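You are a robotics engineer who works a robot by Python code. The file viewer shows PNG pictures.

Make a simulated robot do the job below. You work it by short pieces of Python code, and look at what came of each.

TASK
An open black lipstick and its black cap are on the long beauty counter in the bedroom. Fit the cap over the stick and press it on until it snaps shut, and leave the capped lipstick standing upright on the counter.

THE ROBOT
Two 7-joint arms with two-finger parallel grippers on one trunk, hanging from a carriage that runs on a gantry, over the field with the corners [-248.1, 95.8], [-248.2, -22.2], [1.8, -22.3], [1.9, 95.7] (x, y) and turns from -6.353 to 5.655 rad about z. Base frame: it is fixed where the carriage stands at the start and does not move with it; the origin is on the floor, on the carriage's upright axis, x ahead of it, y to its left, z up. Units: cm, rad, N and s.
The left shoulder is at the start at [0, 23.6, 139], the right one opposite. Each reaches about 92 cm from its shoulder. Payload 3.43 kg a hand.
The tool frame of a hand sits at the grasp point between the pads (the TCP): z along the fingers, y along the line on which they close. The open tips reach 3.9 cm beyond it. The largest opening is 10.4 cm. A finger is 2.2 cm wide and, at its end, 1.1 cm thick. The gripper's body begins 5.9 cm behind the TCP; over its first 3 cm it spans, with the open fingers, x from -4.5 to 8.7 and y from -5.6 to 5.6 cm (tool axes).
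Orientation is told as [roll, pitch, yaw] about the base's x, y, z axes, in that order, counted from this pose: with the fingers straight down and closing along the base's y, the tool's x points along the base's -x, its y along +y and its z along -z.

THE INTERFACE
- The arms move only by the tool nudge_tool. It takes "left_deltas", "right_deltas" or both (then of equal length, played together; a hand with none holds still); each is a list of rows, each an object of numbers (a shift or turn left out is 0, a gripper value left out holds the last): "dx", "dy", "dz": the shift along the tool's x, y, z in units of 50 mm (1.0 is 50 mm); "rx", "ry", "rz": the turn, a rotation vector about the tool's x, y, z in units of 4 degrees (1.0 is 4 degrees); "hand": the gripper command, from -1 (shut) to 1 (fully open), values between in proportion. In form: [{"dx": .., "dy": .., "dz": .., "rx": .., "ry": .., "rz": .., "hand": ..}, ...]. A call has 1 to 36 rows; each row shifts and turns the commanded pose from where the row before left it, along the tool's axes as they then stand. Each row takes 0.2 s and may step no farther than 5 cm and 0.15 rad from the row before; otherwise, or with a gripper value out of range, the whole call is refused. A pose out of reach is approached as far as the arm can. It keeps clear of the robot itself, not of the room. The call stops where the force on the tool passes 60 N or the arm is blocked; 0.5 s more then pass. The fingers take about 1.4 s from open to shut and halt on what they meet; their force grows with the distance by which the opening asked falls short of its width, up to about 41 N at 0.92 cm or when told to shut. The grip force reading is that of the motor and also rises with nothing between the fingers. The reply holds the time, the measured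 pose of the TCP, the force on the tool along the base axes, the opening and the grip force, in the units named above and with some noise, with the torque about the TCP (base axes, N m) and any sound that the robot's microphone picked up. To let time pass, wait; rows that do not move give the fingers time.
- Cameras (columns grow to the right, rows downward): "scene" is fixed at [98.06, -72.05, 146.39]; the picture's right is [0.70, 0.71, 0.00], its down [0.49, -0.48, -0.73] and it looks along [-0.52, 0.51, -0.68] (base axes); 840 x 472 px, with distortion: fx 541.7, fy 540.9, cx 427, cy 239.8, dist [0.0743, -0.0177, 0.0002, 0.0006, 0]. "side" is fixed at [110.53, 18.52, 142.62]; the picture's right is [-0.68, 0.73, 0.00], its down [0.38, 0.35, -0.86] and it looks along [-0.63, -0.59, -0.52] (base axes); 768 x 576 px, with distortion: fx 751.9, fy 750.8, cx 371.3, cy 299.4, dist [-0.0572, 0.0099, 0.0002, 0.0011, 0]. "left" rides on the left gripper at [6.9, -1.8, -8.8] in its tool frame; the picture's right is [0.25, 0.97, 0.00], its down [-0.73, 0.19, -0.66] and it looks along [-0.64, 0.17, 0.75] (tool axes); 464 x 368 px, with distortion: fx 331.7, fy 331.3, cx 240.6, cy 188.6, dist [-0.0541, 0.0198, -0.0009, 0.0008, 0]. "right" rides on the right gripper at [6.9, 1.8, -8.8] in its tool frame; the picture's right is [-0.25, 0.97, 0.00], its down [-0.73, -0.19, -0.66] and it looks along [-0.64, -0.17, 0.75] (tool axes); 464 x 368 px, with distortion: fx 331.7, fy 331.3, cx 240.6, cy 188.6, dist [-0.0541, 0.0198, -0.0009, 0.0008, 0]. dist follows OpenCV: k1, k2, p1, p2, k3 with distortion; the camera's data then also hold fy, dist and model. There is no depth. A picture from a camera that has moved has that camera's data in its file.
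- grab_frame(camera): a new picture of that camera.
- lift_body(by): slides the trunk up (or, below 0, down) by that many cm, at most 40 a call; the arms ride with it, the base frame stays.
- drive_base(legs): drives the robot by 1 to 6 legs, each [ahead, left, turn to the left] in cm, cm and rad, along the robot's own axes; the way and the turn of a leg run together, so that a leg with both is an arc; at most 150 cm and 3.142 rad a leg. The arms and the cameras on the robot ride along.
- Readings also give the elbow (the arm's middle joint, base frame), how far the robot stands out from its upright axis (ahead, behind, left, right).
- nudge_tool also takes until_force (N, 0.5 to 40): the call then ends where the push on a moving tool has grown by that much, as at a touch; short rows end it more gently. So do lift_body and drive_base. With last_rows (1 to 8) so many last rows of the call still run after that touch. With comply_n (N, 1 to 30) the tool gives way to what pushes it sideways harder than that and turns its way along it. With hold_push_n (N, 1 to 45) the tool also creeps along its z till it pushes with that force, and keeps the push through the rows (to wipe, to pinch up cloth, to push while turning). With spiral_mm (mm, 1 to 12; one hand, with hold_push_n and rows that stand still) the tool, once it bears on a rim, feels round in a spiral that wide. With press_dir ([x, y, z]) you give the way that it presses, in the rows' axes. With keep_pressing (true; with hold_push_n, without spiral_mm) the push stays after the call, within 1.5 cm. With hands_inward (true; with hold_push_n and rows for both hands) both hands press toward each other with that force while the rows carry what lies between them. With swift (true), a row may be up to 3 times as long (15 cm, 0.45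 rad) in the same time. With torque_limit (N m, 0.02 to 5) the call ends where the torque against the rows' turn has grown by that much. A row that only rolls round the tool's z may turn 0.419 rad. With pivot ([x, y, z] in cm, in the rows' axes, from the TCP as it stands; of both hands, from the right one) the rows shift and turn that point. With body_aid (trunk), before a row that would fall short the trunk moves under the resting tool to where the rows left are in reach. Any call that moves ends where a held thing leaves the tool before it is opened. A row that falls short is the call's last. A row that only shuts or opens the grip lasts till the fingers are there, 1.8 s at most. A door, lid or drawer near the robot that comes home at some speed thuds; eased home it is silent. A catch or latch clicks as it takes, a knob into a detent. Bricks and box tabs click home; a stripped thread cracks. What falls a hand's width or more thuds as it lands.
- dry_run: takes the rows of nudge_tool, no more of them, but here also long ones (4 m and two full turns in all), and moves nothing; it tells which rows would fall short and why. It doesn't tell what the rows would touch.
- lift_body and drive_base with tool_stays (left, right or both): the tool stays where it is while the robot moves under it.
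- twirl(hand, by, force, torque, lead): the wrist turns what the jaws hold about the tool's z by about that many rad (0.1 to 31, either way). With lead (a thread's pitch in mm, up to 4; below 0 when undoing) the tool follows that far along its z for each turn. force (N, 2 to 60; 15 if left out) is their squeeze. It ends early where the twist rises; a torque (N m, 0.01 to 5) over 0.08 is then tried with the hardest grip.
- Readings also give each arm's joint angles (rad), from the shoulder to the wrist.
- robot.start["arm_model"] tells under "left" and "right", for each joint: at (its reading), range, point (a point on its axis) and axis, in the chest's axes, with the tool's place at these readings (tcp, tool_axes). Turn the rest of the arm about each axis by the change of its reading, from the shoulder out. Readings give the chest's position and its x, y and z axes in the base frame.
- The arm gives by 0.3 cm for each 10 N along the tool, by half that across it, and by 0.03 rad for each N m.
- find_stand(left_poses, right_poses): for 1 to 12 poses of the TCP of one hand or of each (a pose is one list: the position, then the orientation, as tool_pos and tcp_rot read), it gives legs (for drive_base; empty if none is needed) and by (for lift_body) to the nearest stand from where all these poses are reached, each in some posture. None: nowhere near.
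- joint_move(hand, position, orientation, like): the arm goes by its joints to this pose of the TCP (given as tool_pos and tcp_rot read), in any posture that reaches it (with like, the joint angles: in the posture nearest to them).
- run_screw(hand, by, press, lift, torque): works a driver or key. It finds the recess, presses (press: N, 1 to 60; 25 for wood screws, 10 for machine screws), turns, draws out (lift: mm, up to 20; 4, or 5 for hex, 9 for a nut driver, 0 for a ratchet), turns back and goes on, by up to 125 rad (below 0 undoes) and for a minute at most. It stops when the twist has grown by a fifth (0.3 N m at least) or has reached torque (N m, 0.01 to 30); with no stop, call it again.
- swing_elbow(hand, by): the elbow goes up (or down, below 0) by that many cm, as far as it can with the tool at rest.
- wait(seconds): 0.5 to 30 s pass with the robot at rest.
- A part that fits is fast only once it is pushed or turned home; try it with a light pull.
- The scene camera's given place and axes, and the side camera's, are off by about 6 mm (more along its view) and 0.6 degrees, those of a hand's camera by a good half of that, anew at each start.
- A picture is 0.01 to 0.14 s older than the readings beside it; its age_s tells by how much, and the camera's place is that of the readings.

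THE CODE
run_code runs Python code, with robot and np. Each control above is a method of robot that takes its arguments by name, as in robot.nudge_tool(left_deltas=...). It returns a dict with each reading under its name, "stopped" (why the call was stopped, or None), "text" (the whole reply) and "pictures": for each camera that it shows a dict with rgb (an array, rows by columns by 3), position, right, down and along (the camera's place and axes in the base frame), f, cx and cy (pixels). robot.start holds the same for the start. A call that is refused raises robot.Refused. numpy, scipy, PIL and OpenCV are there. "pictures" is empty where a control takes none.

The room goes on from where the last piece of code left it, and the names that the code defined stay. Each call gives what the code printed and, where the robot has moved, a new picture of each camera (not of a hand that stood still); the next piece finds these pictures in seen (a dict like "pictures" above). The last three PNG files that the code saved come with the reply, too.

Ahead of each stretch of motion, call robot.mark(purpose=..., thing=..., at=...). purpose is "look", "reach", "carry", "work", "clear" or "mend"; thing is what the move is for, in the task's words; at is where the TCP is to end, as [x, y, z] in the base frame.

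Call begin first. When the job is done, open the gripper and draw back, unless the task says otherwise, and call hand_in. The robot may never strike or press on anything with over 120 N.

Request:
begin()

```text
The code runs in /workdir/runs/start0.
clock: 0.0
left_tool_pos: [47.38, -5.18, 108.55]
left_tcp_rot: [-0.002, 0.001, -0.001]
left_wrist_force: [-0.6, 0.1, -0.7]
left_moment: [-0.03, 0.02, 0.01]
left_grip_width: 10.42
left_finger_force: 0.1
left_joint angles: [-0.545, 0.365, 0.471, 1.222, 1.868, 2.84, 2.41]
left_elbow: [17.19, 13.05, 115.94]
right_tool_pos: [32.4, -39.66, 112.92]
right_tcp_rot: [-0.003, -0.003, -0.001]
right_wrist_force: [0.0, 0.1, -0.4]
right_moment: [-0.01, 0.05, 0.02]
right_grip_width: 10.41
right_finger_force: 0.0
right_joint angles: [0.459, -0.902, 1.66, 1.307, 1.847, 2.861, 1.388]
right_elbow: [0.85, -23.95, 120.05]
trunk travel left (down, up): [-48.3, 15.7]
robot x, y, heading: [0.19, 0.39, 0.004]
stands out: [53.7, 20.3, 33.3, 46.2]
chest position: [-0.08, -0.12, 139.0]
chest axes: [[1.0, 0.0, 0.0], [0.0, 1.0, 0.0], [0.0, 0.0, 1.0]]
at 0 s; pictures: scene, right, left, side
```

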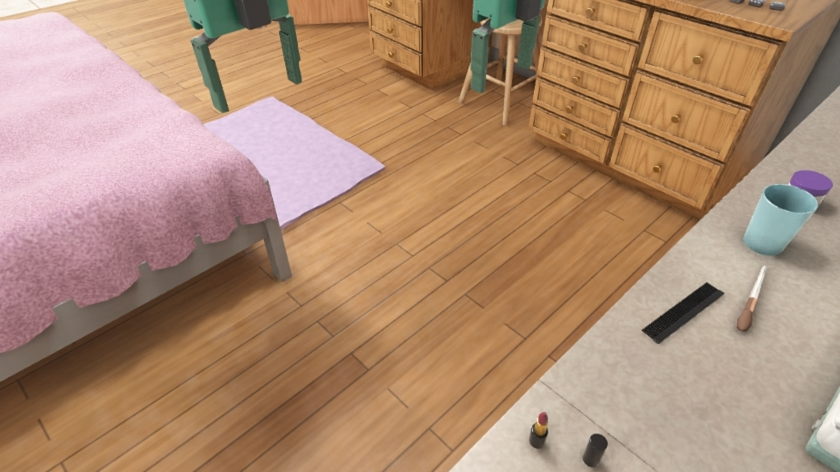

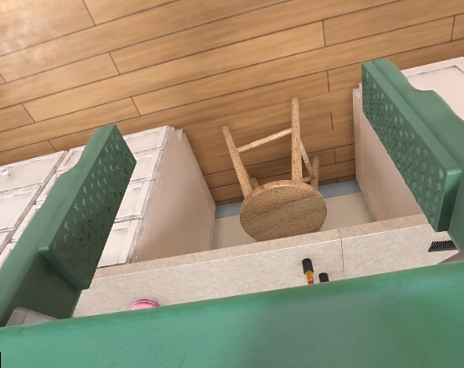

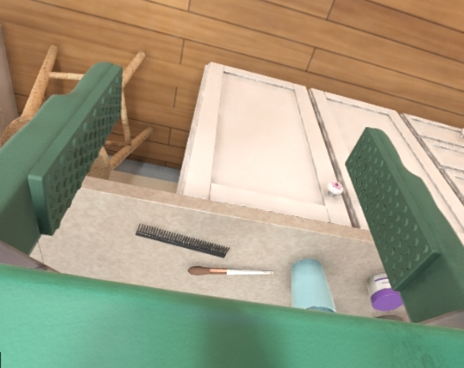

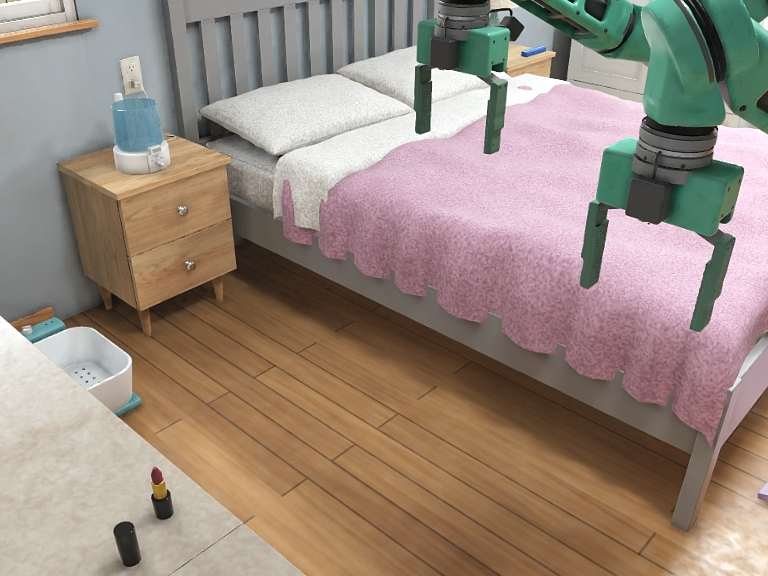

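```python
import cv2, json
from PIL import Image
S=robot.start
print(S.keys())
for k,v in S['pictures'].items():
    print(k,{a:(b if a!='rgb' else b.shape) for a,b in v.items()})
print(S['arm_model'])
def crop(p,x0,y0,x1,y1,s,name):
    im=p['rgb'][y0:y1,x0:x1]
    im=cv2.resize(im,None,fx=s,fy=s,interpolation=cv2.INTER_CUBIC)
    Image.fromarray(im).save(name)
P=S['pictures']
crop(P['scene'],510,392,630,472,9,'a.png')
crop(P['side'],90,456,210,576,8,'b.png')
crop(P['right'],280,240,360,300,10,'c.png')
```

```text
dict_keys(['stopped', 'text', 'clock', 'left_tool_pos', 'left_tcp_rot', 'left_wrist_force', 'left_moment', 'left_grip_width', 'left_finger_force', 'left_joint angles', 'left_elbow', 'right_tool_pos', 'right_tcp_rot', 'right_wrist_force', 'right_moment', 'right_grip_width', 'right_finger_force', 'right_joint angles', 'right_elbow', 'trunk travel left (down, up)', 'robot x, y, heading', 'stands out', 'chest position', 'chest axes', 'pictures', 'arm_model'])
scene {'position': array([ 98.06, -72.05, 146.39]), 'right': array([0.6995, 0.7146, 0.    ]), 'down': array([ 0.4878, -0.4775, -0.7308]), 'along': array([-0.5223,  0.5112, -0.6826]), 'f': 541.7, 'cx': 427.0, 'cy': 239.8, 'fy': 540.9, 'dist': array([ 0.0743, -0.0177,  0.0002,  0.0006,  0.    ]), 'model': 'radial', 'age_s': 0.108, 'rgb': (472, 840, 3)}
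right {'position': array([ 25.52, -37.68, 121.68]), 'right': array([ 0.2548,  0.967 , -0.0012]), 'down': array([ 0.7261, -0.1906,  0.6606]), 'along': array([ 0.6385, -0.1692, -0.7507]), 'f': 331.7, 'cx': 240.6, 'cy': 188.6, 'fy': 331.3, 'dist': array([-0.0541,  0.0198, -0.0009,  0.0008,  0.    ]), 'model': 'radial', 'age_s': 0.108, 'rgb': (368, 464, 3)}
left {'position': array([ 40.54,  -6.8 , 117.35]), 'right': array([-2.527e-01,  9.675e-01, -9.000e-04]), 'down': array([0.7289, 0.1909, 0.6575]), 'along': array([ 0.6363,  0.1656, -0.7536]), 'f': 331.7, 'cx': 240.6, 'cy': 188.6, 'fy': 331.3, 'dist': array([-0.0541,  0.0198, -0.0009,  0.0008,  0.    ]), 'model': 'radial', 'age_s': 0.112, 'rgb': (368, 464, 3)}
side {'position': array([110.53,  18.52, 142.62]), 'right': array([-0.6833,  0.7301,  0.    ]), 'down': array([ 0.3766,  0.3525, -0.8567]), 'along': array([-0.6255, -0.5854, -0.5158]), 'f': 751.9, 'cx': 371.3, 'cy': 299.4, 'fy': 750.8, 'dist': array([-0.0572,  0.0099,  0.0002,  0.0011,  0.    ]), 'model': 'radial', 'age_s': 0.107, 'rgb': (576, 768, 3)}
{'left': {'at': [-0.54384, 0.36477, 0.47054, 1.22103, 1.86698, 2.83948, 2.41065], 'range': [[-1.8675, 1.8675], [-1.15192, 2.16421], [-0.45379, 1.65806], [0.03491, 2.56563], [-2.86234, 2.86234], [-2.86234, 2.86234], [-3.00197, 3.00197]], 'point': [[0.0, 23.59, 10.28], [0.0, 23.59, 0.0], [4.94, 20.61, -15.1], [17.35, 13.1, -23.17], [27.97, 6.68, -20.86], [47.35, -5.04, -8.91], [47.36, -5.05, -15.91]], 'axis': [[0.0, 0.0, 1.0], [-0.5174, -0.8557, 0.0], [-0.5174, -0.8557, 0.0], [-0.5174, -0.8557, 0.0], [-0.7568, 0.4576, -0.4668], [-0.5786, 0.6452, 0.499], [-0.0006, 0.0013, 1.0]], 'slides': [False, False, False, False, False, False, False], 'tcp': [47.37, -5.07, -30.36], 'tool_axes': [[-1.0, -0.0003, -0.0006], [-0.0003, 1.0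, -0.0012], [0.0006, -0.0013, -1.0]]}, 'right': {'at': [0.45902, -0.90251, 1.65998, 1.30708, 1.84708, 2.8599, 1.38806], 'range': [[-1.8675, 1.8675], [-1.15192, 2.16421], [-0.45379, 1.65806], [0.03491, 2.56563], [-2.86234, 2.86234], [-2.86234, 2.86234], [-3.00197, 3.00197]], 'point': [[0.0, -23.59, 10.28], [0.0, -23.59, 0.0], [-11.38, -17.97, -10.02], [1.03, -24.1, -19.19], [12.13, -29.59, -16.78], [32.35, -39.58, -4.64], [32.38, -39.59, -11.64]], 'axis': [[0.0, 0.0, -1.0], [-0.4431, -0.8965, 0.0], [-0.4431, -0.8965, 0.0], [-0.4431, -0.8965, 0.0], [0.7894, -0.3901, 0.474], [0.8535, -0.1583, -0.4965], [0.004, -0.0018, -1.0]], 'slides': [False, False, False, False, False, False, False], 'tcp': [32.43, -39.62, -26.09], 'tool_axes': [[-1.0, 0.0001, -0.004], [0.0001, 1.0, -0.0018], [0.004, -0.0018, -1.0]]}}
at 0 s; pictures: a.png, b.png, c.png
```

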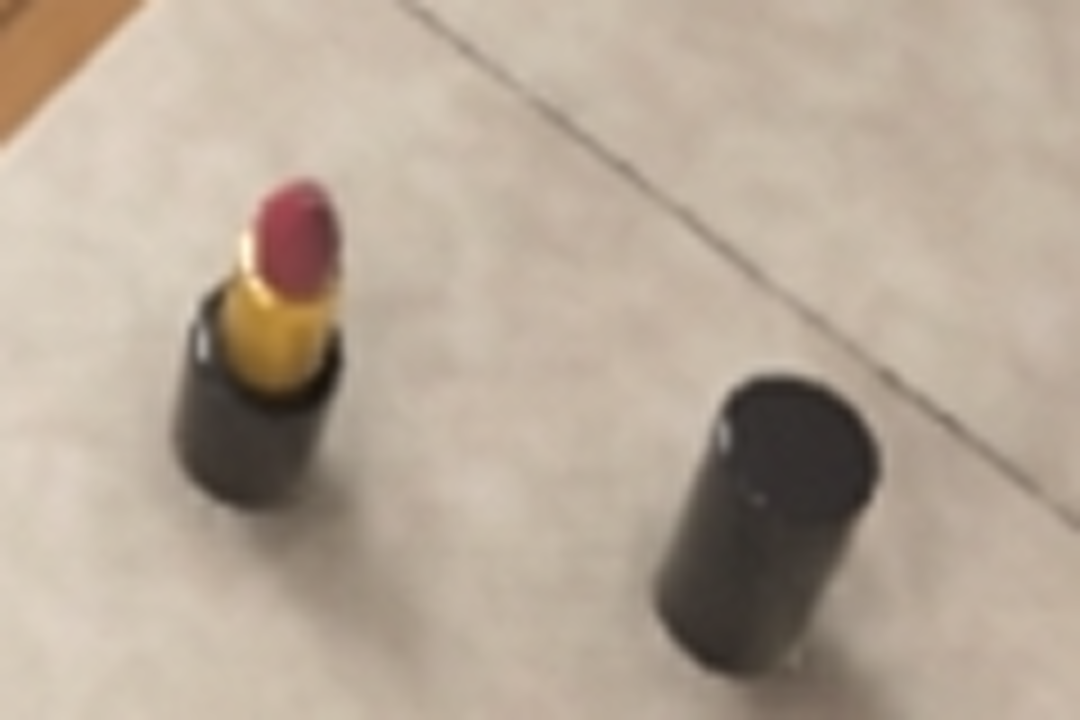

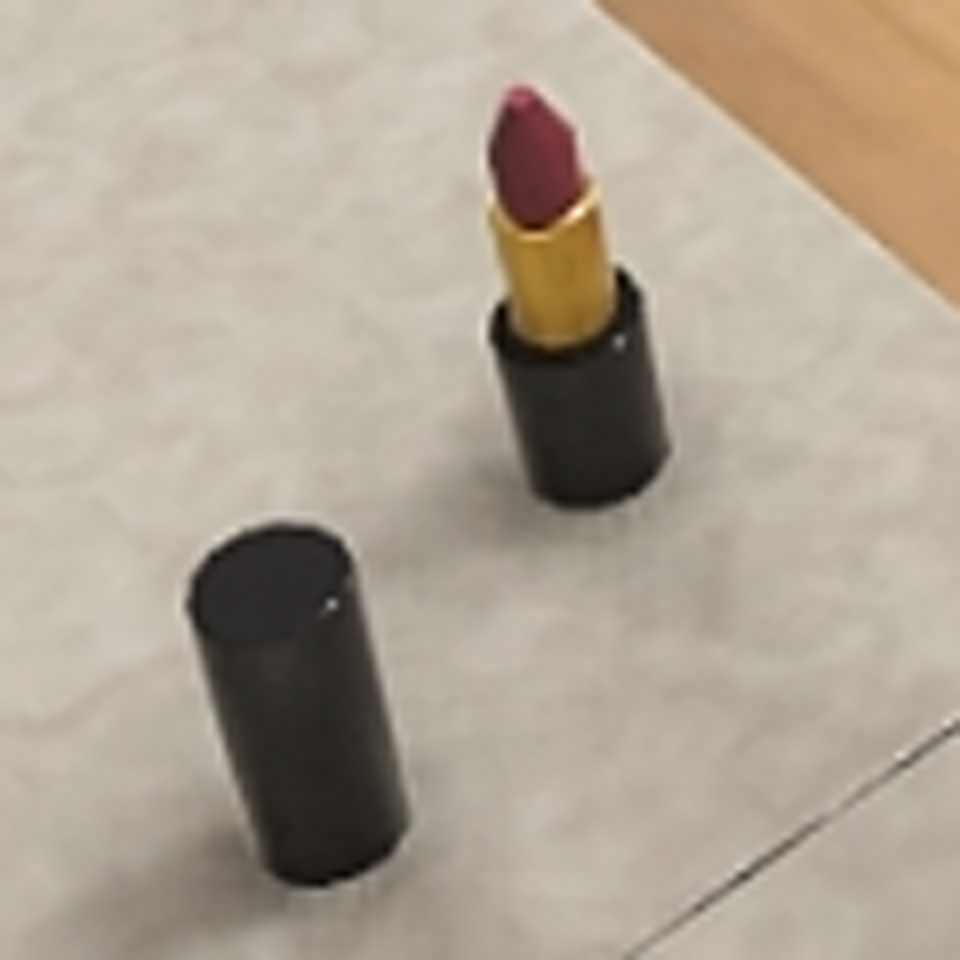

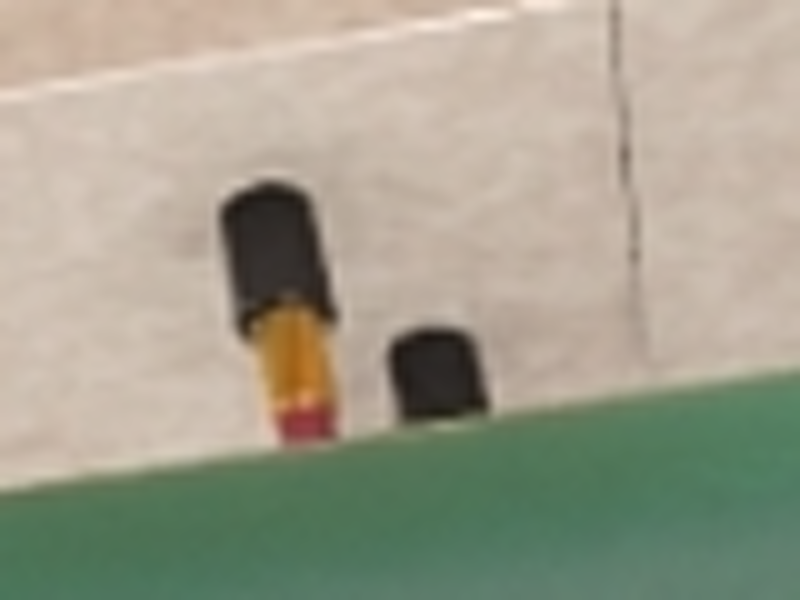

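```python
def K(p): return np.array([[p['f'],0,p['cx']],[0,p['fy'],p['cy']],[0,0,1.]])
def Rm(p): return np.array([p['right'],p['down'],p['along']],float)
def ray(p,u,v):
    n=cv2.undistortPoints(np.array([[[u,v]]],float),K(p),np.array(p['dist'],float))[0,0]
    d=Rm(p).T@np.array([n[0],n[1],1.]); return np.array(p['position'],float),d/np.linalg.norm(d)
def proj(p,X):
    X=np.atleast_2d(np.array(X,float))
    c=(X-np.array(p['position']))@Rm(p).T
    uv,_=cv2.projectPoints(c,np.zeros(3),np.zeros(3),K(p),np.array(p['dist'],float))
    return uv[:,0]
def tri(rs):
    A=np.zeros((3,3));b=np.zeros(3)
    for o,d in rs:
        M=np.eye(3)-np.outer(d,d);A+=M;b+=M@o
    X=np.linalg.solve(A,b)
    return X,[round(float(np.linalg.norm(np.cross(X-o,d))),2) for o,d in rs]
def onz(p,u,v,z):
    o,d=ray(p,u,v); return o+d*(z-o[2])/d[2]
def uc(x0,y0,s,x,y): return (x0+(x+.5)/s-.5,y0+(y+.5)/s-.5)
sc=lambda x,y: ray(P['scene'],*uc(510,392,9,x,y))
sd=lambda x,y: ray(P['side'],*uc(90,456,8,x,y))
rr=lambda x,y: ray(P['right'],*uc(280,240,10,x,y))
print('cap top',tri([sc(798,450),sd(271,583)]))
print('cap bot',tri([sc(733,603),sd(331,825)]))
print('cap bot3',tri([sc(733,603),sd(331,825),rr(435,360)]))
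print('tip',tri([sc(309,187),sd(520,92)]))
print('base top',tri([sc(270,345),sd(567,313)]))
print('base bot',tri([sc(245,440),sd(597,455)]))
print('base bot3',tri([sc(245,440),sd(597,455),rr(268,215)]))
print('seam edge',tri([ray(P['scene'],540.5,379.5),ray(P['side'],243,522.5),ray(P['right'],341,239)]))
```

```text
cap top (array([ 89.64026786, -35.45906395,  84.13983705]), [0.17, 0.17])
cap bot (array([ 89.66122231, -35.40453826,  79.67728108]), [0.14, 0.14])
cap bot3 (array([ 89.76261884, -35.67508624,  79.98512661]), [0.1, 0.46, 0.47])
tip (array([ 83.5659512 , -38.35972627,  86.48723792]), [0.12, 0.12])
base top (array([ 83.59051302, -38.36677133,  82.37935641]), [0.16, 0.16])
base bot (array([ 83.59605529, -38.34733864,  79.65008229]), [0.15, 0.15])
base bot3 (array([ 83.69557899, -38.58965056,  79.91316584]), [0.13, 0.42, 0.42])
seam edge (array([ 78.60871475, -31.08385909,  79.83315914]), [0.22, 0.41, 0.44])
at 0 s; pictures: none, as the robot has not moved
```

```python
for yaw in (0,0.35,-1.57):
    poses=[[89.7,-35.5,85.5,0,0,yaw],[89.7,-35.5,95,0,0,yaw],[83.6,-38.4,95,0,0,yaw],[83.6,-38.4,87,0,0,yaw]]
    try:
        r=robot.find_stand(right_poses=poses); print(yaw,r['text'] if r else r)
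    except Exception as e: print('ERR',e)
    try:
        r=robot.find_stand(left_poses=poses); print('L',yaw,r['text'] if r else r)
    except Exception as e: print('ERR',e)
print('bed leg',onz(P['scene'],283,279,0),onz(P['side'],682,527,0))
print('dresser',onz(P['scene'],531,140,0),onz(P['scene'],700,218,0))
print('counter edge',onz(P['scene'],452,470,79.8),onz(P['scene'],838,88,79.8),onz(P['side'],0,317,79.8),onz(P['side'],303,574,79.8))
print('comb',onz(P['scene'],650,336,79.8),'cup',onz(P['scene'],764,243,79.8),'tray',onz(P['scene'],808,448,79.8))
```

```text
0 legs: [[1.8, -22.03, 0.0], [0.0, 0.0, 1.571]]
by: -30.0
L 0 legs: [[1.8, -22.03, 0.0], [0.0, 0.0, -1.571]]
by: -30.0
0.35 legs: [[1.8, -22.03, 0.0], [0.0, 0.0, 1.571]]
by: -30.0
L 0.35 legs: [[1.8, -22.03, 0.0], [0.0, 0.0, -1.571]]
by: -30.0
-1.57 legs: [[1.8, -22.03, 0.0], [0.0, 0.0, 1.571]]
by: -30.0
L -1.57 legs: [[1.8, -22.03, 0.0], [0.0, 0.0, -1.571]]
by: -30.0
bed leg [-35.76288663 -14.75676662   0.        ] [-35.16203522 -12.86341808   0.        ]
dresser [-29.59699994 124.2069974    0.        ] [ 54.29979056 125.90360035   0.        ]
counter edge [ 78.84463129 -48.96509057  79.8       ] [78.34360137 87.38751193 79.8       ] [ 78.44378385 -91.99731268  79.8       ] [ 78.50608976 -20.94029233  79.8       ]
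comb [ 85.49279088 -13.12206843  79.8       ] cup [88.81105199 19.26601054 79.8       ] tray [107.2595039  -14.91791693  79.8       ]
at 0 s; pictures: scene, side
```

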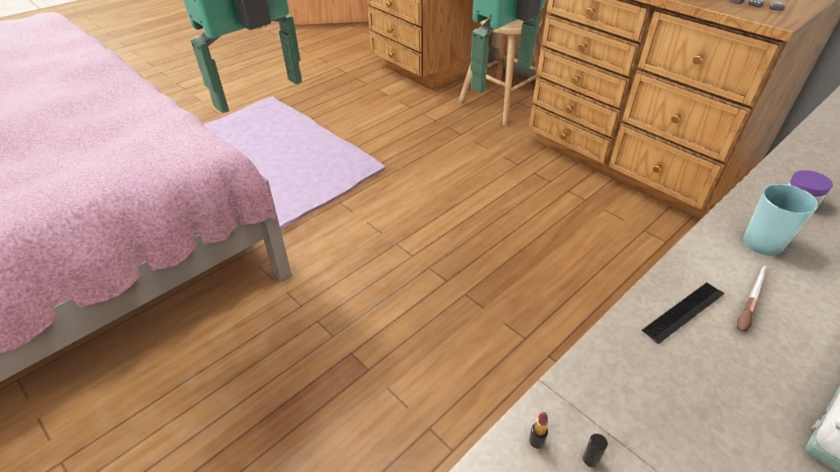

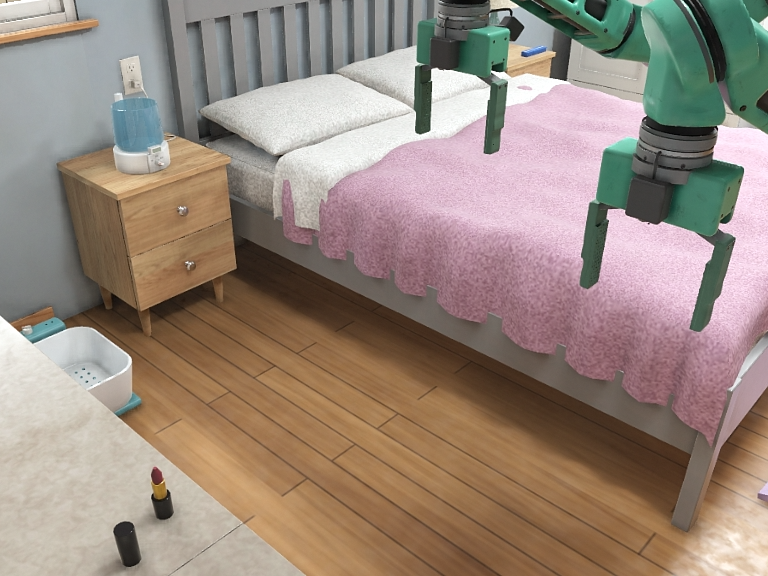

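```python
from scipy.spatial.transform import Rotation as Rot, Slerp
from scipy.optimize import least_squares
R0=np.diag([-1.,1,-1])
def Rtool(rpy): return Rot.from_euler('xyz',rpy).as_matrix()@R0
M=S['arm_model']['right']
def fk(q,M=M,pts=False):
    R=np.eye(3);t=np.zeros(3);out=[]
    for i in range(7):
        a=np.array(M['axis'][i]);a=a/np.linalg.norm(a);p=np.array(M['point'][i])
        out.append(R@p+t)
        Ri=Rot.from_rotvec(a*(q[i]-M['at'][i])).as_matrix()
        t=R@(p-Ri@p)+t;R=R@Ri
    if pts: return np.array(out)
    return R@np.array(M['tcp'])+t,R@np.array(M['tool_axes']).T
lo,hi=np.array(M['range']).T
def ik(pos,R,chest,th,q0):
    Rz=Rot.from_euler('z',th).as_matrix()
    p=Rz.T@(np.array(pos)-chest);Rr=Rz.T@R
    def f(q):
        a,b=fk(q)
        return np.r_[a-p,30*Rot.from_matrix(b@Rr.T).as_rotvec(),0.05*(q-q0)]
    s=least_squares(f,np.clip(q0,lo+1e-3,hi-1e-3),bounds=(lo,hi))
    return s.x,np.linalg.norm(s.fun[:6])
np.set_printoptions(precision=3,suppress=True,linewidth=160)
q0=np.array(M['at'])
for th in (1.1,1.25,1.42):
  for zc in (124,119,114,109):
    q,e=ik([89.7,-35.5,85.5],Rtool([0,0,0.35]),np.array([1.7,-22,zc]),th,q0)
    print(th,zc,q,round(e,2),fk(q,pts=True)[[2,3,5],2]+zc)
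```

```text
1.1 124 [1.142 0.953 0.188 0.414 2.537 1.888 2.145] 0.0 [114.631 111.296 106.951]
1.1 119 [1.142 0.905 0.313 0.452 2.45  2.055 2.058] 0.0 [109.016 106.954 106.95 ]
1.1 114 [1.142 0.912 0.383 0.471 2.362 2.205 1.97 ] 0.0 [104.1   103.311 106.95 ]
1.1 109 [1.142 0.956 0.418 0.475 2.269 2.347 1.877] 0.0 [ 99.67  100.192 106.95 ]
1.25 124 [1.342 0.826 0.315 0.456 2.507 1.948 2.065] 0.0 [113.037 109.71  106.95 ]
1.25 119 [1.342 0.8   0.416 0.488 2.42  2.108 1.978] 0.0 [107.739 105.643 106.95 ]
1.25 114 [1.342 0.816 0.477 0.505 2.328 2.258 1.886] 0.0 [102.922 102.109 106.95 ]
1.25 109 [1.342 0.864 0.511 0.505 2.228 2.404 1.786] 0.0 [ 98.496  99.037 106.95 ]
1.42 124 [1.573 0.782 0.358 0.47  2.497 1.968 1.994] 0.0 [112.532 109.199 106.95 ]
1.42 119 [1.573 0.763 0.453 0.5   2.41  2.125 1.907] 0.0 [107.307 105.205 106.95 ]
1.42 114 [1.573 0.781 0.513 0.515 2.316 2.276 1.814] 0.0 [102.512 101.707 106.95 ]
1.42 109 [1.573 0.829 0.548 0.513 2.214 2.424 1.712] 0.0 [ 98.078  98.658 106.95 ]
at 0 s; pictures: none, as the robot has not moved
```

```python
th=1.3
A=np.array([[np.sin(th),-(1-np.cos(th))],[1-np.cos(th),np.sin(th)]])/th
v=np.linalg.solve(A,[1.5,-21.8]);print(v)
robot.mark(purpose='reach',thing='black cap',at=[48.4,-1.2,94.9])
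r=robot.drive_base(legs=[[float(v[0]),float(v[1]),th]])
print(r['text'])
if r['stopped'] is None:
    r=robot.lift_body(by=-18);print(r['text'])
```

```text
[-12.887 -19.615]
clock: 3.6
left_tool_pos: [19.41, 22.21, 108.68]
left_tcp_rot: [-0.002, -0.001, 1.288]
left_wrist_force: [-0.1, 0.0, 0.1]
left_moment: [0.0, -0.02, 0.01]
left_grip_width: 10.42
left_finger_force: 0.0
left_joint angles: [-0.545, 0.365, 0.469, 1.222, 1.868, 2.84, 2.41]
left_elbow: [-6.16, -1.43, 115.94]
right_tool_pos: [48.42, -1.77, 112.83]
right_tcp_rot: [-0.002, -0.004, 1.287]
right_wrist_force: [0.1, 0.2, 0.0]
right_moment: [0.02, -0.01, 0.01]
right_grip_width: 10.41
right_finger_force: 0.1
right_joint angles: [0.459, -0.902, 1.66, 1.307, 1.847, 2.861, 1.388]
right_elbow: [24.3, -27.63, 119.75]
trunk travel left (down, up): [-48.3, 15.7]
robot x, y, heading: [1.41, -21.73, 1.285]
stands out: [53.6, 20.3, 33.3, 46.2]
chest position: [1.38, -21.83, 138.88]
chest axes: [[0.2797, 0.9601, 0.0], [-0.9601, 0.2797, 0.0], [0.0, 0.0, 1.0]]
clock: 6.4
left_tool_pos: [19.39, 22.16, 90.62]
left_tcp_rot: [-0.002, -0.001, 1.288]
left_wrist_force: [-0.4, 0.5, -0.4]
left_moment: [-0.04, -0.03, 0.0]
left_grip_width: 10.42
left_finger_force: 0.0
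left_joint angles: [-0.545, 0.38, 0.426, 1.253, 1.859, 2.848, 2.402]
left_elbow: [-6.25, -1.24, 97.91]
right_tool_pos: [48.48, -1.77, 94.88]
right_tcp_rot: [-0.002, -0.004, 1.285]
right_wrist_force: [0.4, 0.9, 0.4]
right_moment: [0.0, 0.0, 0.05]
right_grip_width: 10.41
right_finger_force: 0.0
right_joint angles: [0.459, -0.894, 1.641, 1.318, 1.845, 2.862, 1.388]
right_elbow: [24.89, -27.61, 101.86]
trunk travel left (down, up): [-30.3, 33.7]
robot x, y, heading: [1.41, -21.73, 1.285]
stands out: [53.6, 20.2, 33.3, 46.2]
chest position: [1.34, -21.87, 121.2]
chest axes: [[0.2797, 0.9601, 0.0], [-0.9601, 0.2797, 0.0], [0.0, 0.0, 1.0]]
at 6 s; pictures: scene, right, left, side
```

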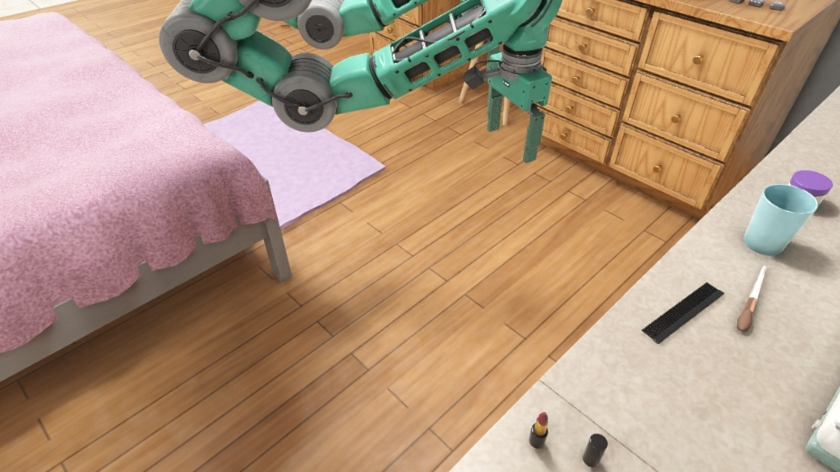

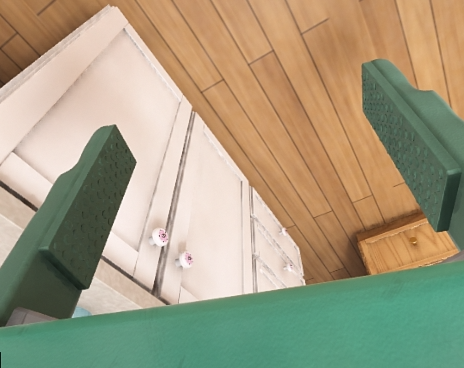

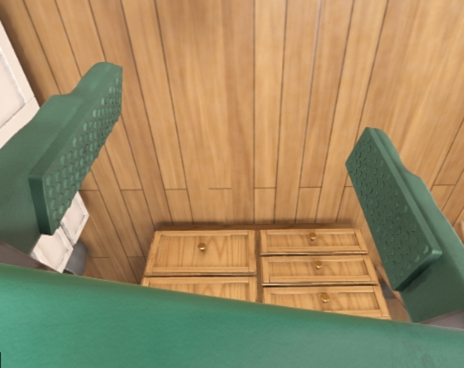

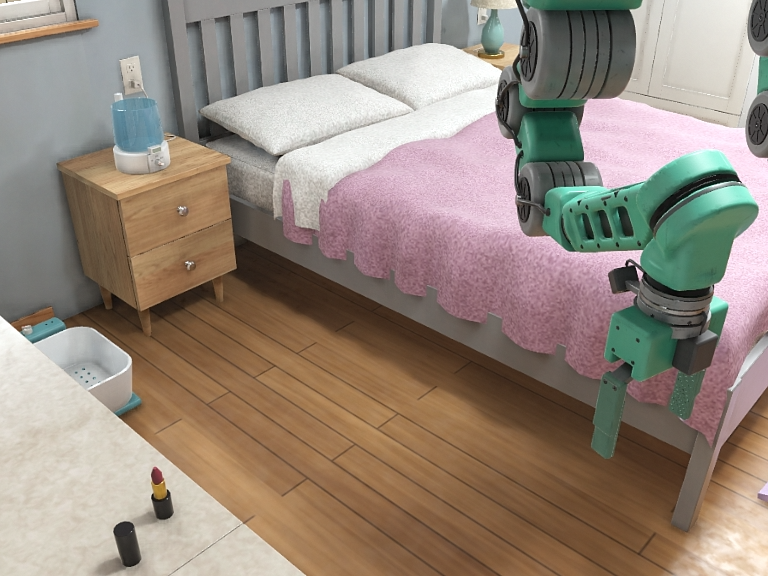

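```python
def mkrows(p0,Ra,pts,Rs,hands=None):
    rows=[];p=np.array(p0,float);R=Ra
    for i,(q,Rn) in enumerate(zip(pts,Rs)):
        d=R.T@(np.array(q)-p)/5.0
        w=np.degrees(Rot.from_matrix(R.T@Rn).as_rotvec())/4
        row=dict(dx=float(d[0]),dy=float(d[1]),dz=float(d[2]),rx=float(w[0]),ry=float(w[1]),rz=float(w[2]))
        if hands is not None: row['hand']=float(hands[i])
        rows.append(row);p=np.array(q,float);R=Rn
    return rows
def ease(n):
    t=np.arange(1,n+1)/n; return 3*t**2-2*t**3
def line(p0,rpy0,p1,rpy1,n,h0=None,h1=None):
    s=ease(n);p0=np.array(p0,float);p1=np.array(p1,float)
    Ra,Rb=Rtool(rpy0),Rtool(rpy1)
    sl=Slerp([0,1],Rot.from_matrix([Ra,Rb]))
    return mkrows(p0,Ra,[p0+(p1-p0)*k for k in s],[sl(min(k,1)).as_matrix() for k in s],None if h0 is None else h0+(h1-h0)*s)
YAW=0.35
rows=line(r['right_tool_pos'],r['right_tcp_rot'],[89.7,-35.6,94],[0,0,YAW],18,1,-0.05)
d=robot.dry_run(right_deltas=rows+[dict(dz=0.85),dict(dz=0.85)])
print(d['text'])
g=robot.grab_frame(camera='right');print(g.keys());print(g['text'])
```

```text
every row is in reach
dict_keys(['stopped', 'text', 'taken', 'pictures'])
taken
at 6 s; pictures: scene, side
```

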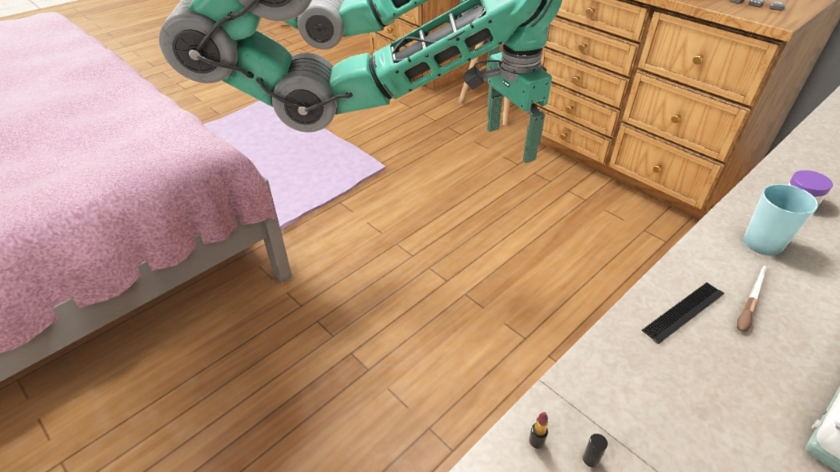

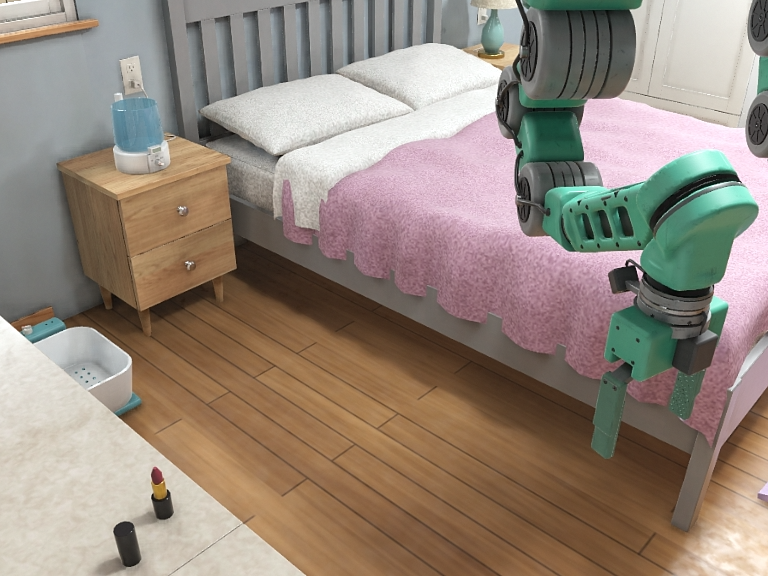

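```python
def avg(cam,n=6):
    ps=[robot.grab_frame(camera=cam)['pictures'][cam] for _ in range(n)]
    p=dict(ps[-1])
    p['rgbf']=np.mean([q['rgb'].astype(np.float32) for q in ps],0)
    p['rgb']=np.round(p['rgbf']).astype(np.uint8)
    for k in ('position','right','down','along'): p[k]=np.mean([q[k] for q in ps],0)
    p['pstd']=np.std([q['position'] for q in ps],0)
    return p
A0={c:avg(c) for c in ('scene','side','right')}
r0=r
robot.mark(purpose='reach',thing='black cap',at=[89.7,-35.6,94])
r=robot.nudge_tool(right_deltas=rows);print(r['text'])
r1=r
A1={c:avg(c) for c in ('scene','side','right')}
print(A1['right']['position'],A1['right']['pstd'])
crop(A1['right'],0,0,464,368,2,'a.png')
```

```text
clock: 10.5
left_tool_pos: [19.43, 22.18, 90.59]
left_tcp_rot: [-0.002, -0.001, 1.288]
left_wrist_force: [0.0, 0.2, 0.2]
left_moment: [0.04, 0.02, -0.01]
left_grip_width: 10.42
left_finger_force: 0.0
left_joint angles: [-0.543, 0.386, 0.421, 1.257, 1.843, 2.866, 2.386]
left_elbow: [-6.59, -1.32, 97.62]
right_tool_pos: [89.84, -35.54, 93.93]
right_tcp_rot: [0.002, 0.002, 0.349]
right_wrist_force: [-0.1, -0.5, -0.2]
right_moment: [0.02, 0.0, -0.01]
right_grip_width: 4.96
right_finger_force: 0.0
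right_joint angles: [1.396, 0.846, 0.518, 0.431, 2.33, 2.258, 1.869]
right_elbow: [52.41, -31.5, 110.58]
right joints allow a turn about the tool's z of: [1.222, -4.887]
trunk travel left (down, up): [-30.3, 33.7]
robot x, y, heading: [1.41, -21.73, 1.285]
stands out: [53.7, 9.7, 33.3, 95.1]
chest position: [1.31, -21.87, 121.02]
chest axes: [[0.2797, 0.9601, 0.0], [-0.9601, 0.2797, -0.0002], [-0.0002, 0.0, 1.0]]
[ 82.79 -36.3  102.86] [0. 0. 0.]
at 10 s; pictures: scene, right, side, a.png
```

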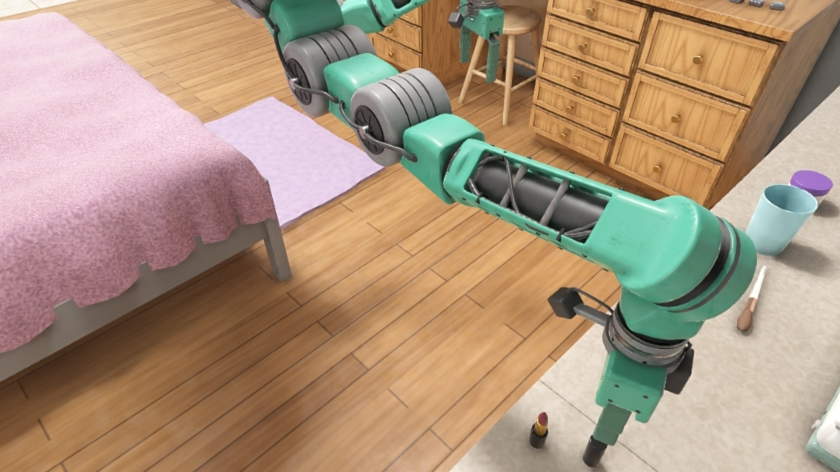

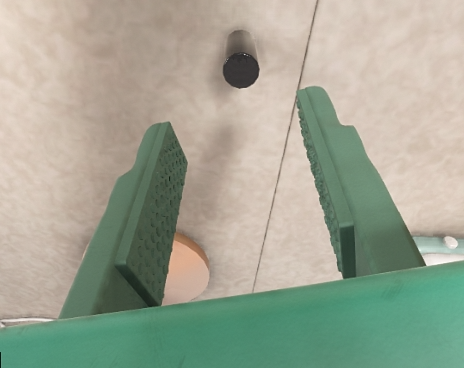

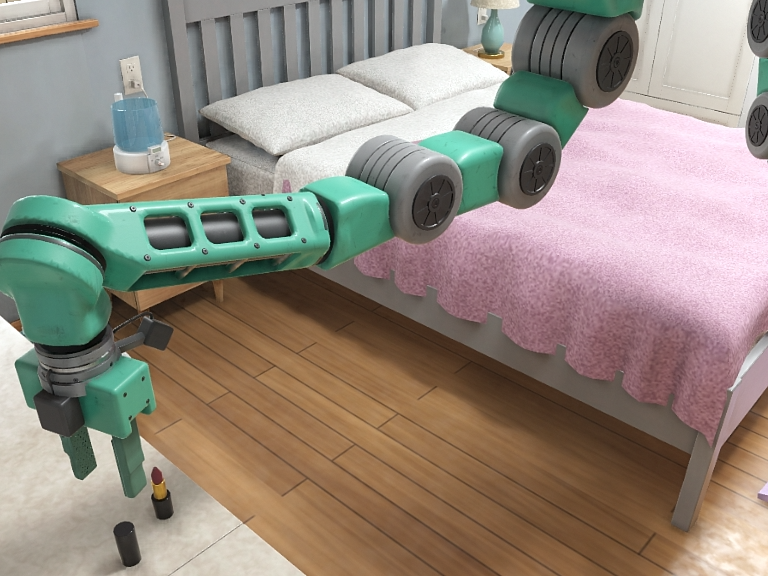

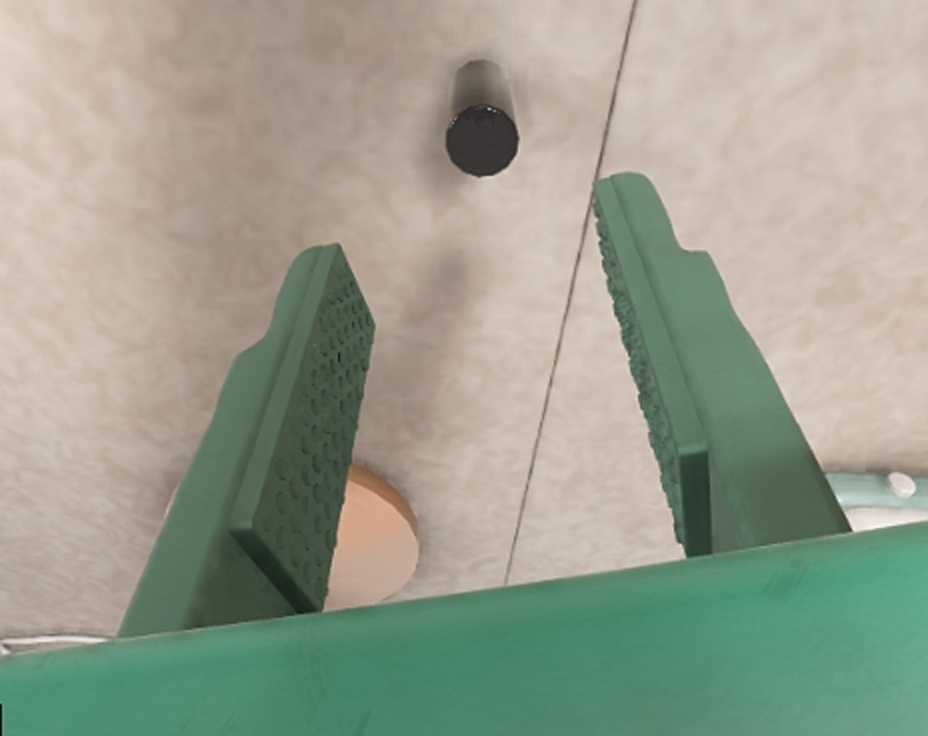

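```python
def T(r): return np.array(r['right_tool_pos']),Rtool(r['right_tcp_rot'])
def overlay(p,x0,y0,x1,y1,s,name,polys=(),gamma=1):
    im=p['rgb'][y0:y1,x0:x1]
    im=(255*(im/255.)**gamma).astype(np.uint8)
    im=cv2.resize(im,None,fx=s,fy=s,interpolation=cv2.INTER_CUBIC).copy()
    for X,col in polys:
        uv=(proj(p,X)-[x0,y0]+.5)*s-.5
        cv2.polylines(im,[np.round(uv*16).astype(np.int32)],True,col,1,cv2.LINE_AA,4)
    Image.fromarray(im).save(name)
def circ(c,rad,n=48):
    a=np.linspace(0,2*np.pi,n,endpoint=False);return np.array(c)+rad*np.c_[np.cos(a),np.sin(a),0*a]
def pads(r):
    p,R=T(r);w=r['right_grip_width']/2
    return [(p+np.array([[1.1,s*w,3.9],[-1.1,s*w,3.9],[-1.1,s*w,-2],[1.1,s*w,-2]])@R.T,(255,0,0)) for s in(-1,1)]
cp=[(circ([89.7,-35.5,z],1.04),(0,0,255)) for z in (79.8,84.3)]
overlay(A1['right'],90,10,390,320,4,'a.png',pads(r1)+cp)
overlay(A1['side'],40,420,200,576,7,'b.png',pads(r1)+cp)
overlay(A0['right'],0,30,464,330,3,'c.png',pads(r0))
```

```text
at 10 s; pictures: a.png, b.png, c.png
```

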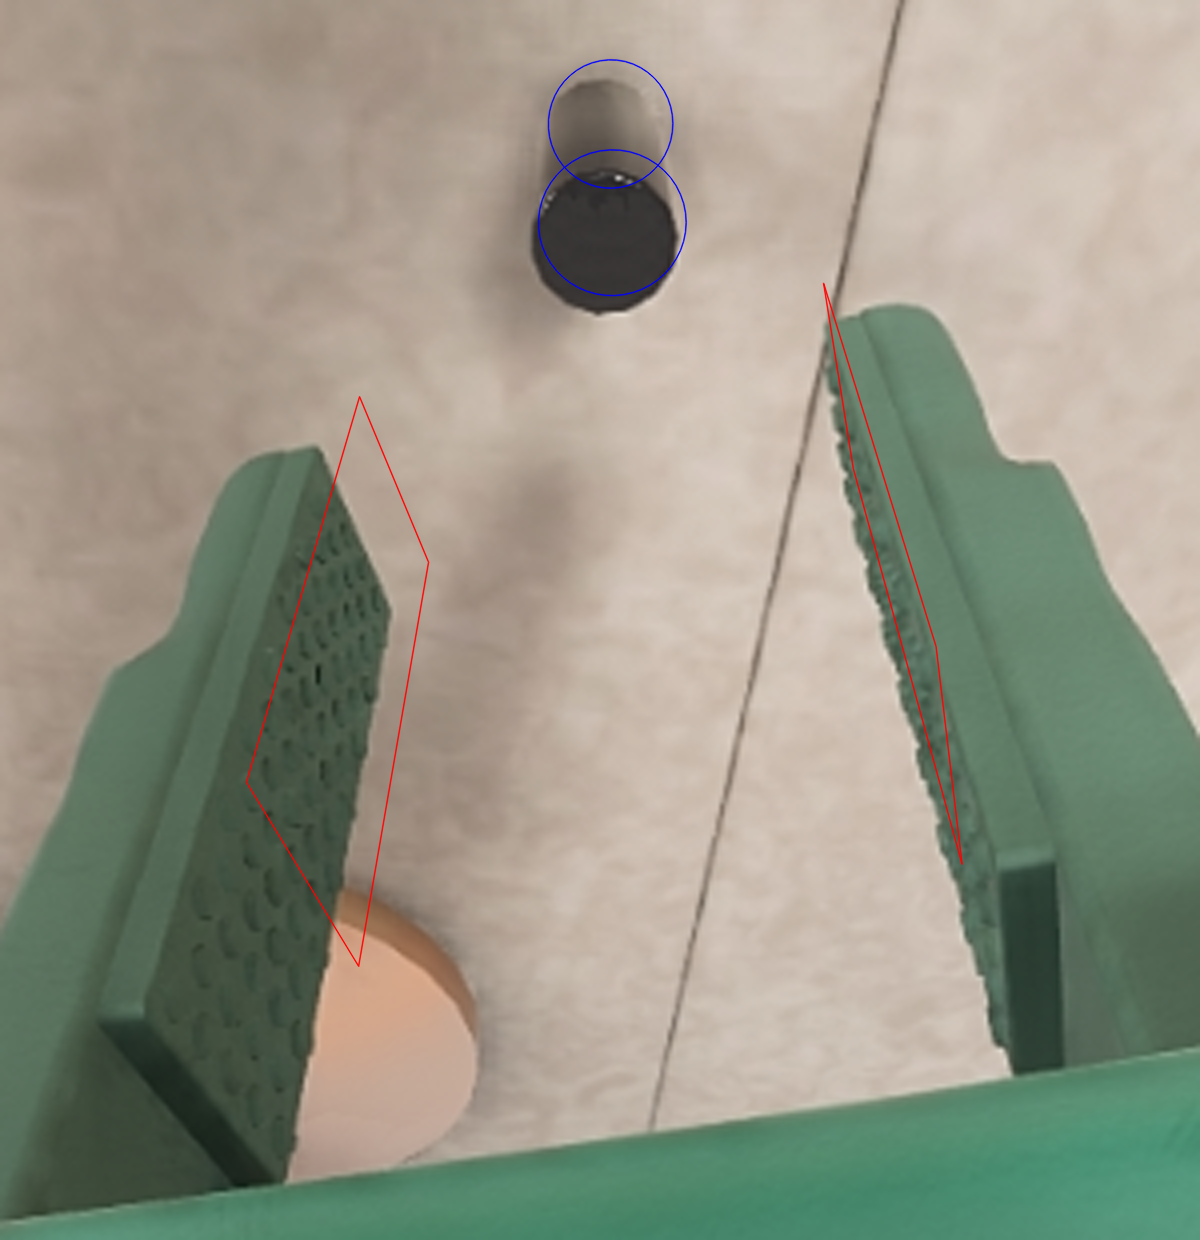

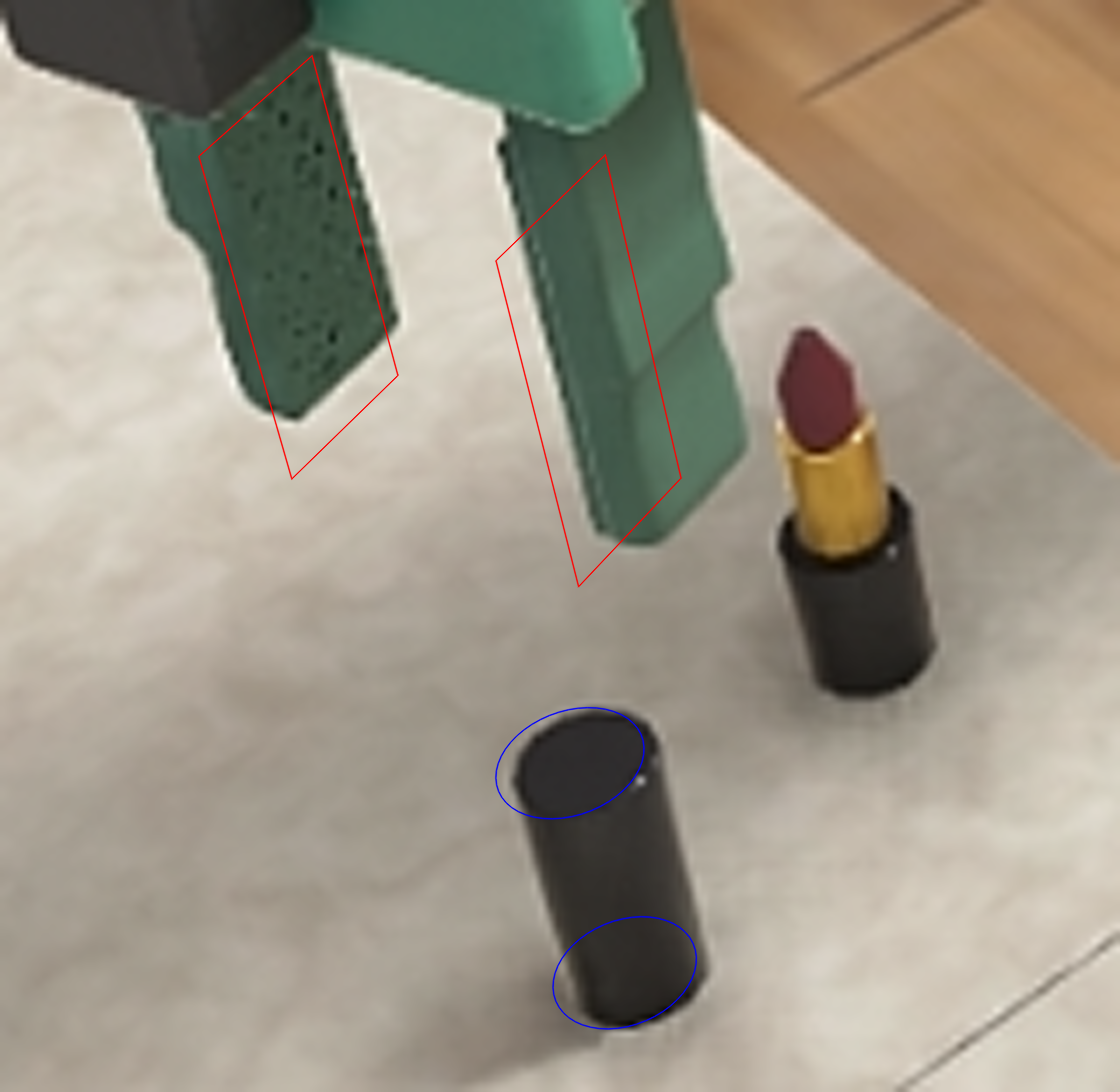

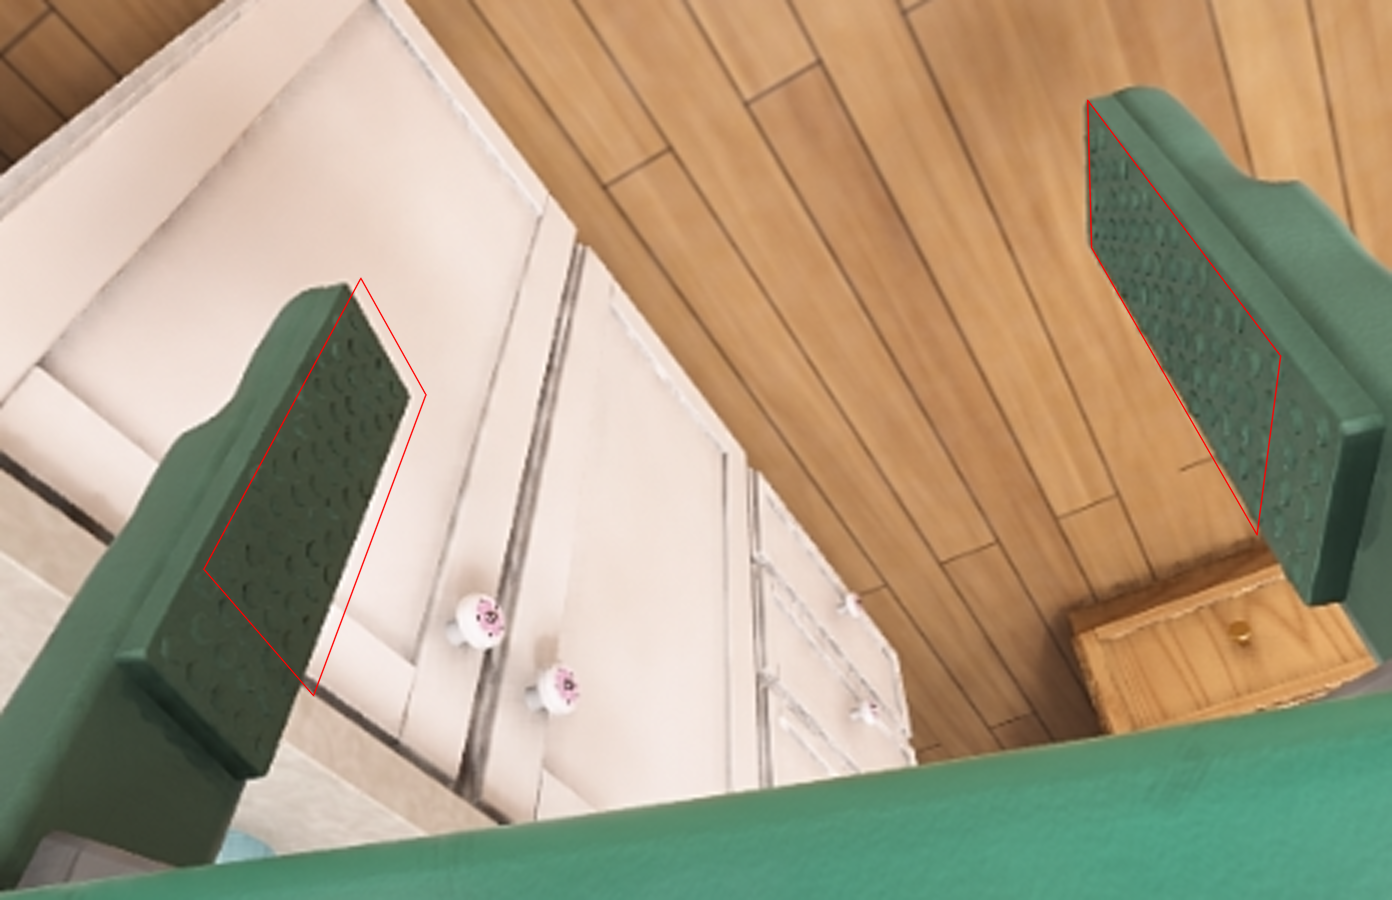

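```python
def camtool(p,r):
    t,R=T(r);return R.T@(p['position']-t),Rm(p)@R
print(camtool(A0['right'],r0));print(camtool(A1['right'],r1));print(camtool(P['right'],S))
cpos=np.mean([camtool(a,b)[0] for a,b in((A0['right'],r0),(A1['right'],r1),(P['right'],S))],0)
cR=Rot.from_matrix([camtool(a,b)[1] for a,b in((A0['right'],r0),(A1['right'],r1),(P['right'],S))]).mean().as_matrix()
def mkcam(p,pos,R):
    q=dict(p);q['position']=pos;q['right'],q['down'],q['along']=R;return q
def corr(p,e):
    R=Rm(p);return mkcam(p,np.array(p['position'])+R.T@e[:3],Rot.from_rotvec(e[3:6]).as_matrix()@R)
HC=mkcam(A1['right'],cpos,cR)
o0=[((1,-1,0),(347,284)),((-1,-1,0),(410,397)),((1,-1,1),(152,657)),((-1,-1,1),(268,775)),((1,1,0),(1088,100)),((-1,1,0),(1089,243)),((1,1,1),(1343,428)),((-1,1,1),(1312,603))]
o1=[((1,-1,0),(318,447)),((-1,-1,0),(391,609)),((1,-1,1),(146,1013)),((1,1,0),(829,320)),((1,1,1),(1000,866))]
def fres(x):
    c=corr(HC,x[:6]);L,dz,dy0,dy1,hw=x[6:11];res=[]
    for (a,b,k),uv in o0: res+=list(proj(c,[a*hw,b*(10.41/2+dy0),3.9-k*L])[0]-uc(0,30,3,*uv))
    for (a,b,k),uv in o1: res+=list(proj(c,[a*hw,b*(4.96/2+dy1),3.9-dz-k*L])[0]-uc(90,10,4,*uv))
    return np.r_[np.array(res)/0.7,x[:3]/0.25,x[3:6]/0.005,(hw-1.1)/0.03,dy0/0.1]
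s=least_squares(fres,np.r_[np.zeros(6),7,0.8,0,0,1.1]);print(s.x,s.fun);xh=s.x
hc1=corr(A1['right'],xh[:6])
for z in (84,84.3,84.6,85): print(z,onz(A1['right'],*uc(90,10,4,605,241),z),onz(hc1,*uc(90,10,4,605,241),z))
crop(A1['right'],205,20,277,100,12,'a.png')
crop(P['side'],570,130,768,340,5,'b.png')
crop(A0['side'],570,300,740,470,6,'c.png')
```

```text
(array([ 6.847,  1.806, -8.961]), array([[-0.252,  0.968, -0.   ],
       [-0.729, -0.19 , -0.657],
       [-0.636, -0.166,  0.754]]))
(array([ 6.903,  1.714, -8.913]), array([[-0.252,  0.968, -0.001],
       [-0.729, -0.19 , -0.658],
       [-0.637, -0.165,  0.753]]))
(array([ 6.856,  1.947, -8.786]), array([[-0.254,  0.967, -0.001],
       [-0.728, -0.192, -0.658],
       [-0.636, -0.166,  0.753]]))
[-0.015  0.058  0.005 -0.001 -0.006 -0.006  6.909  0.998  0.099  0.104  1.054] [ 0.273  0.23   0.704 -0.491 -1.53  -0.229  0.541  0.257 -0.071 -0.258  1.247 -0.92   0.176  0.228 -1.457  0.367  0.116  0.116  0.38   0.338  0.175  0.106
 -0.069  0.815  0.358 -0.57  -0.059  0.233  0.018 -0.168 -1.118 -1.183 -1.547  0.989]
84 [ 90.057 -35.562  84.   ] [ 90.087 -35.427  84.   ]
84.3 [ 89.941 -35.574  84.3  ] [ 89.972 -35.441  84.3  ]
84.6 [ 89.826 -35.586  84.6  ] [ 89.857 -35.455  84.6  ]
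85 [ 89.672 -35.601  85.   ] [ 89.703 -35.473  85.   ]
at 10 s; pictures: a.png, b.png, c.png
```

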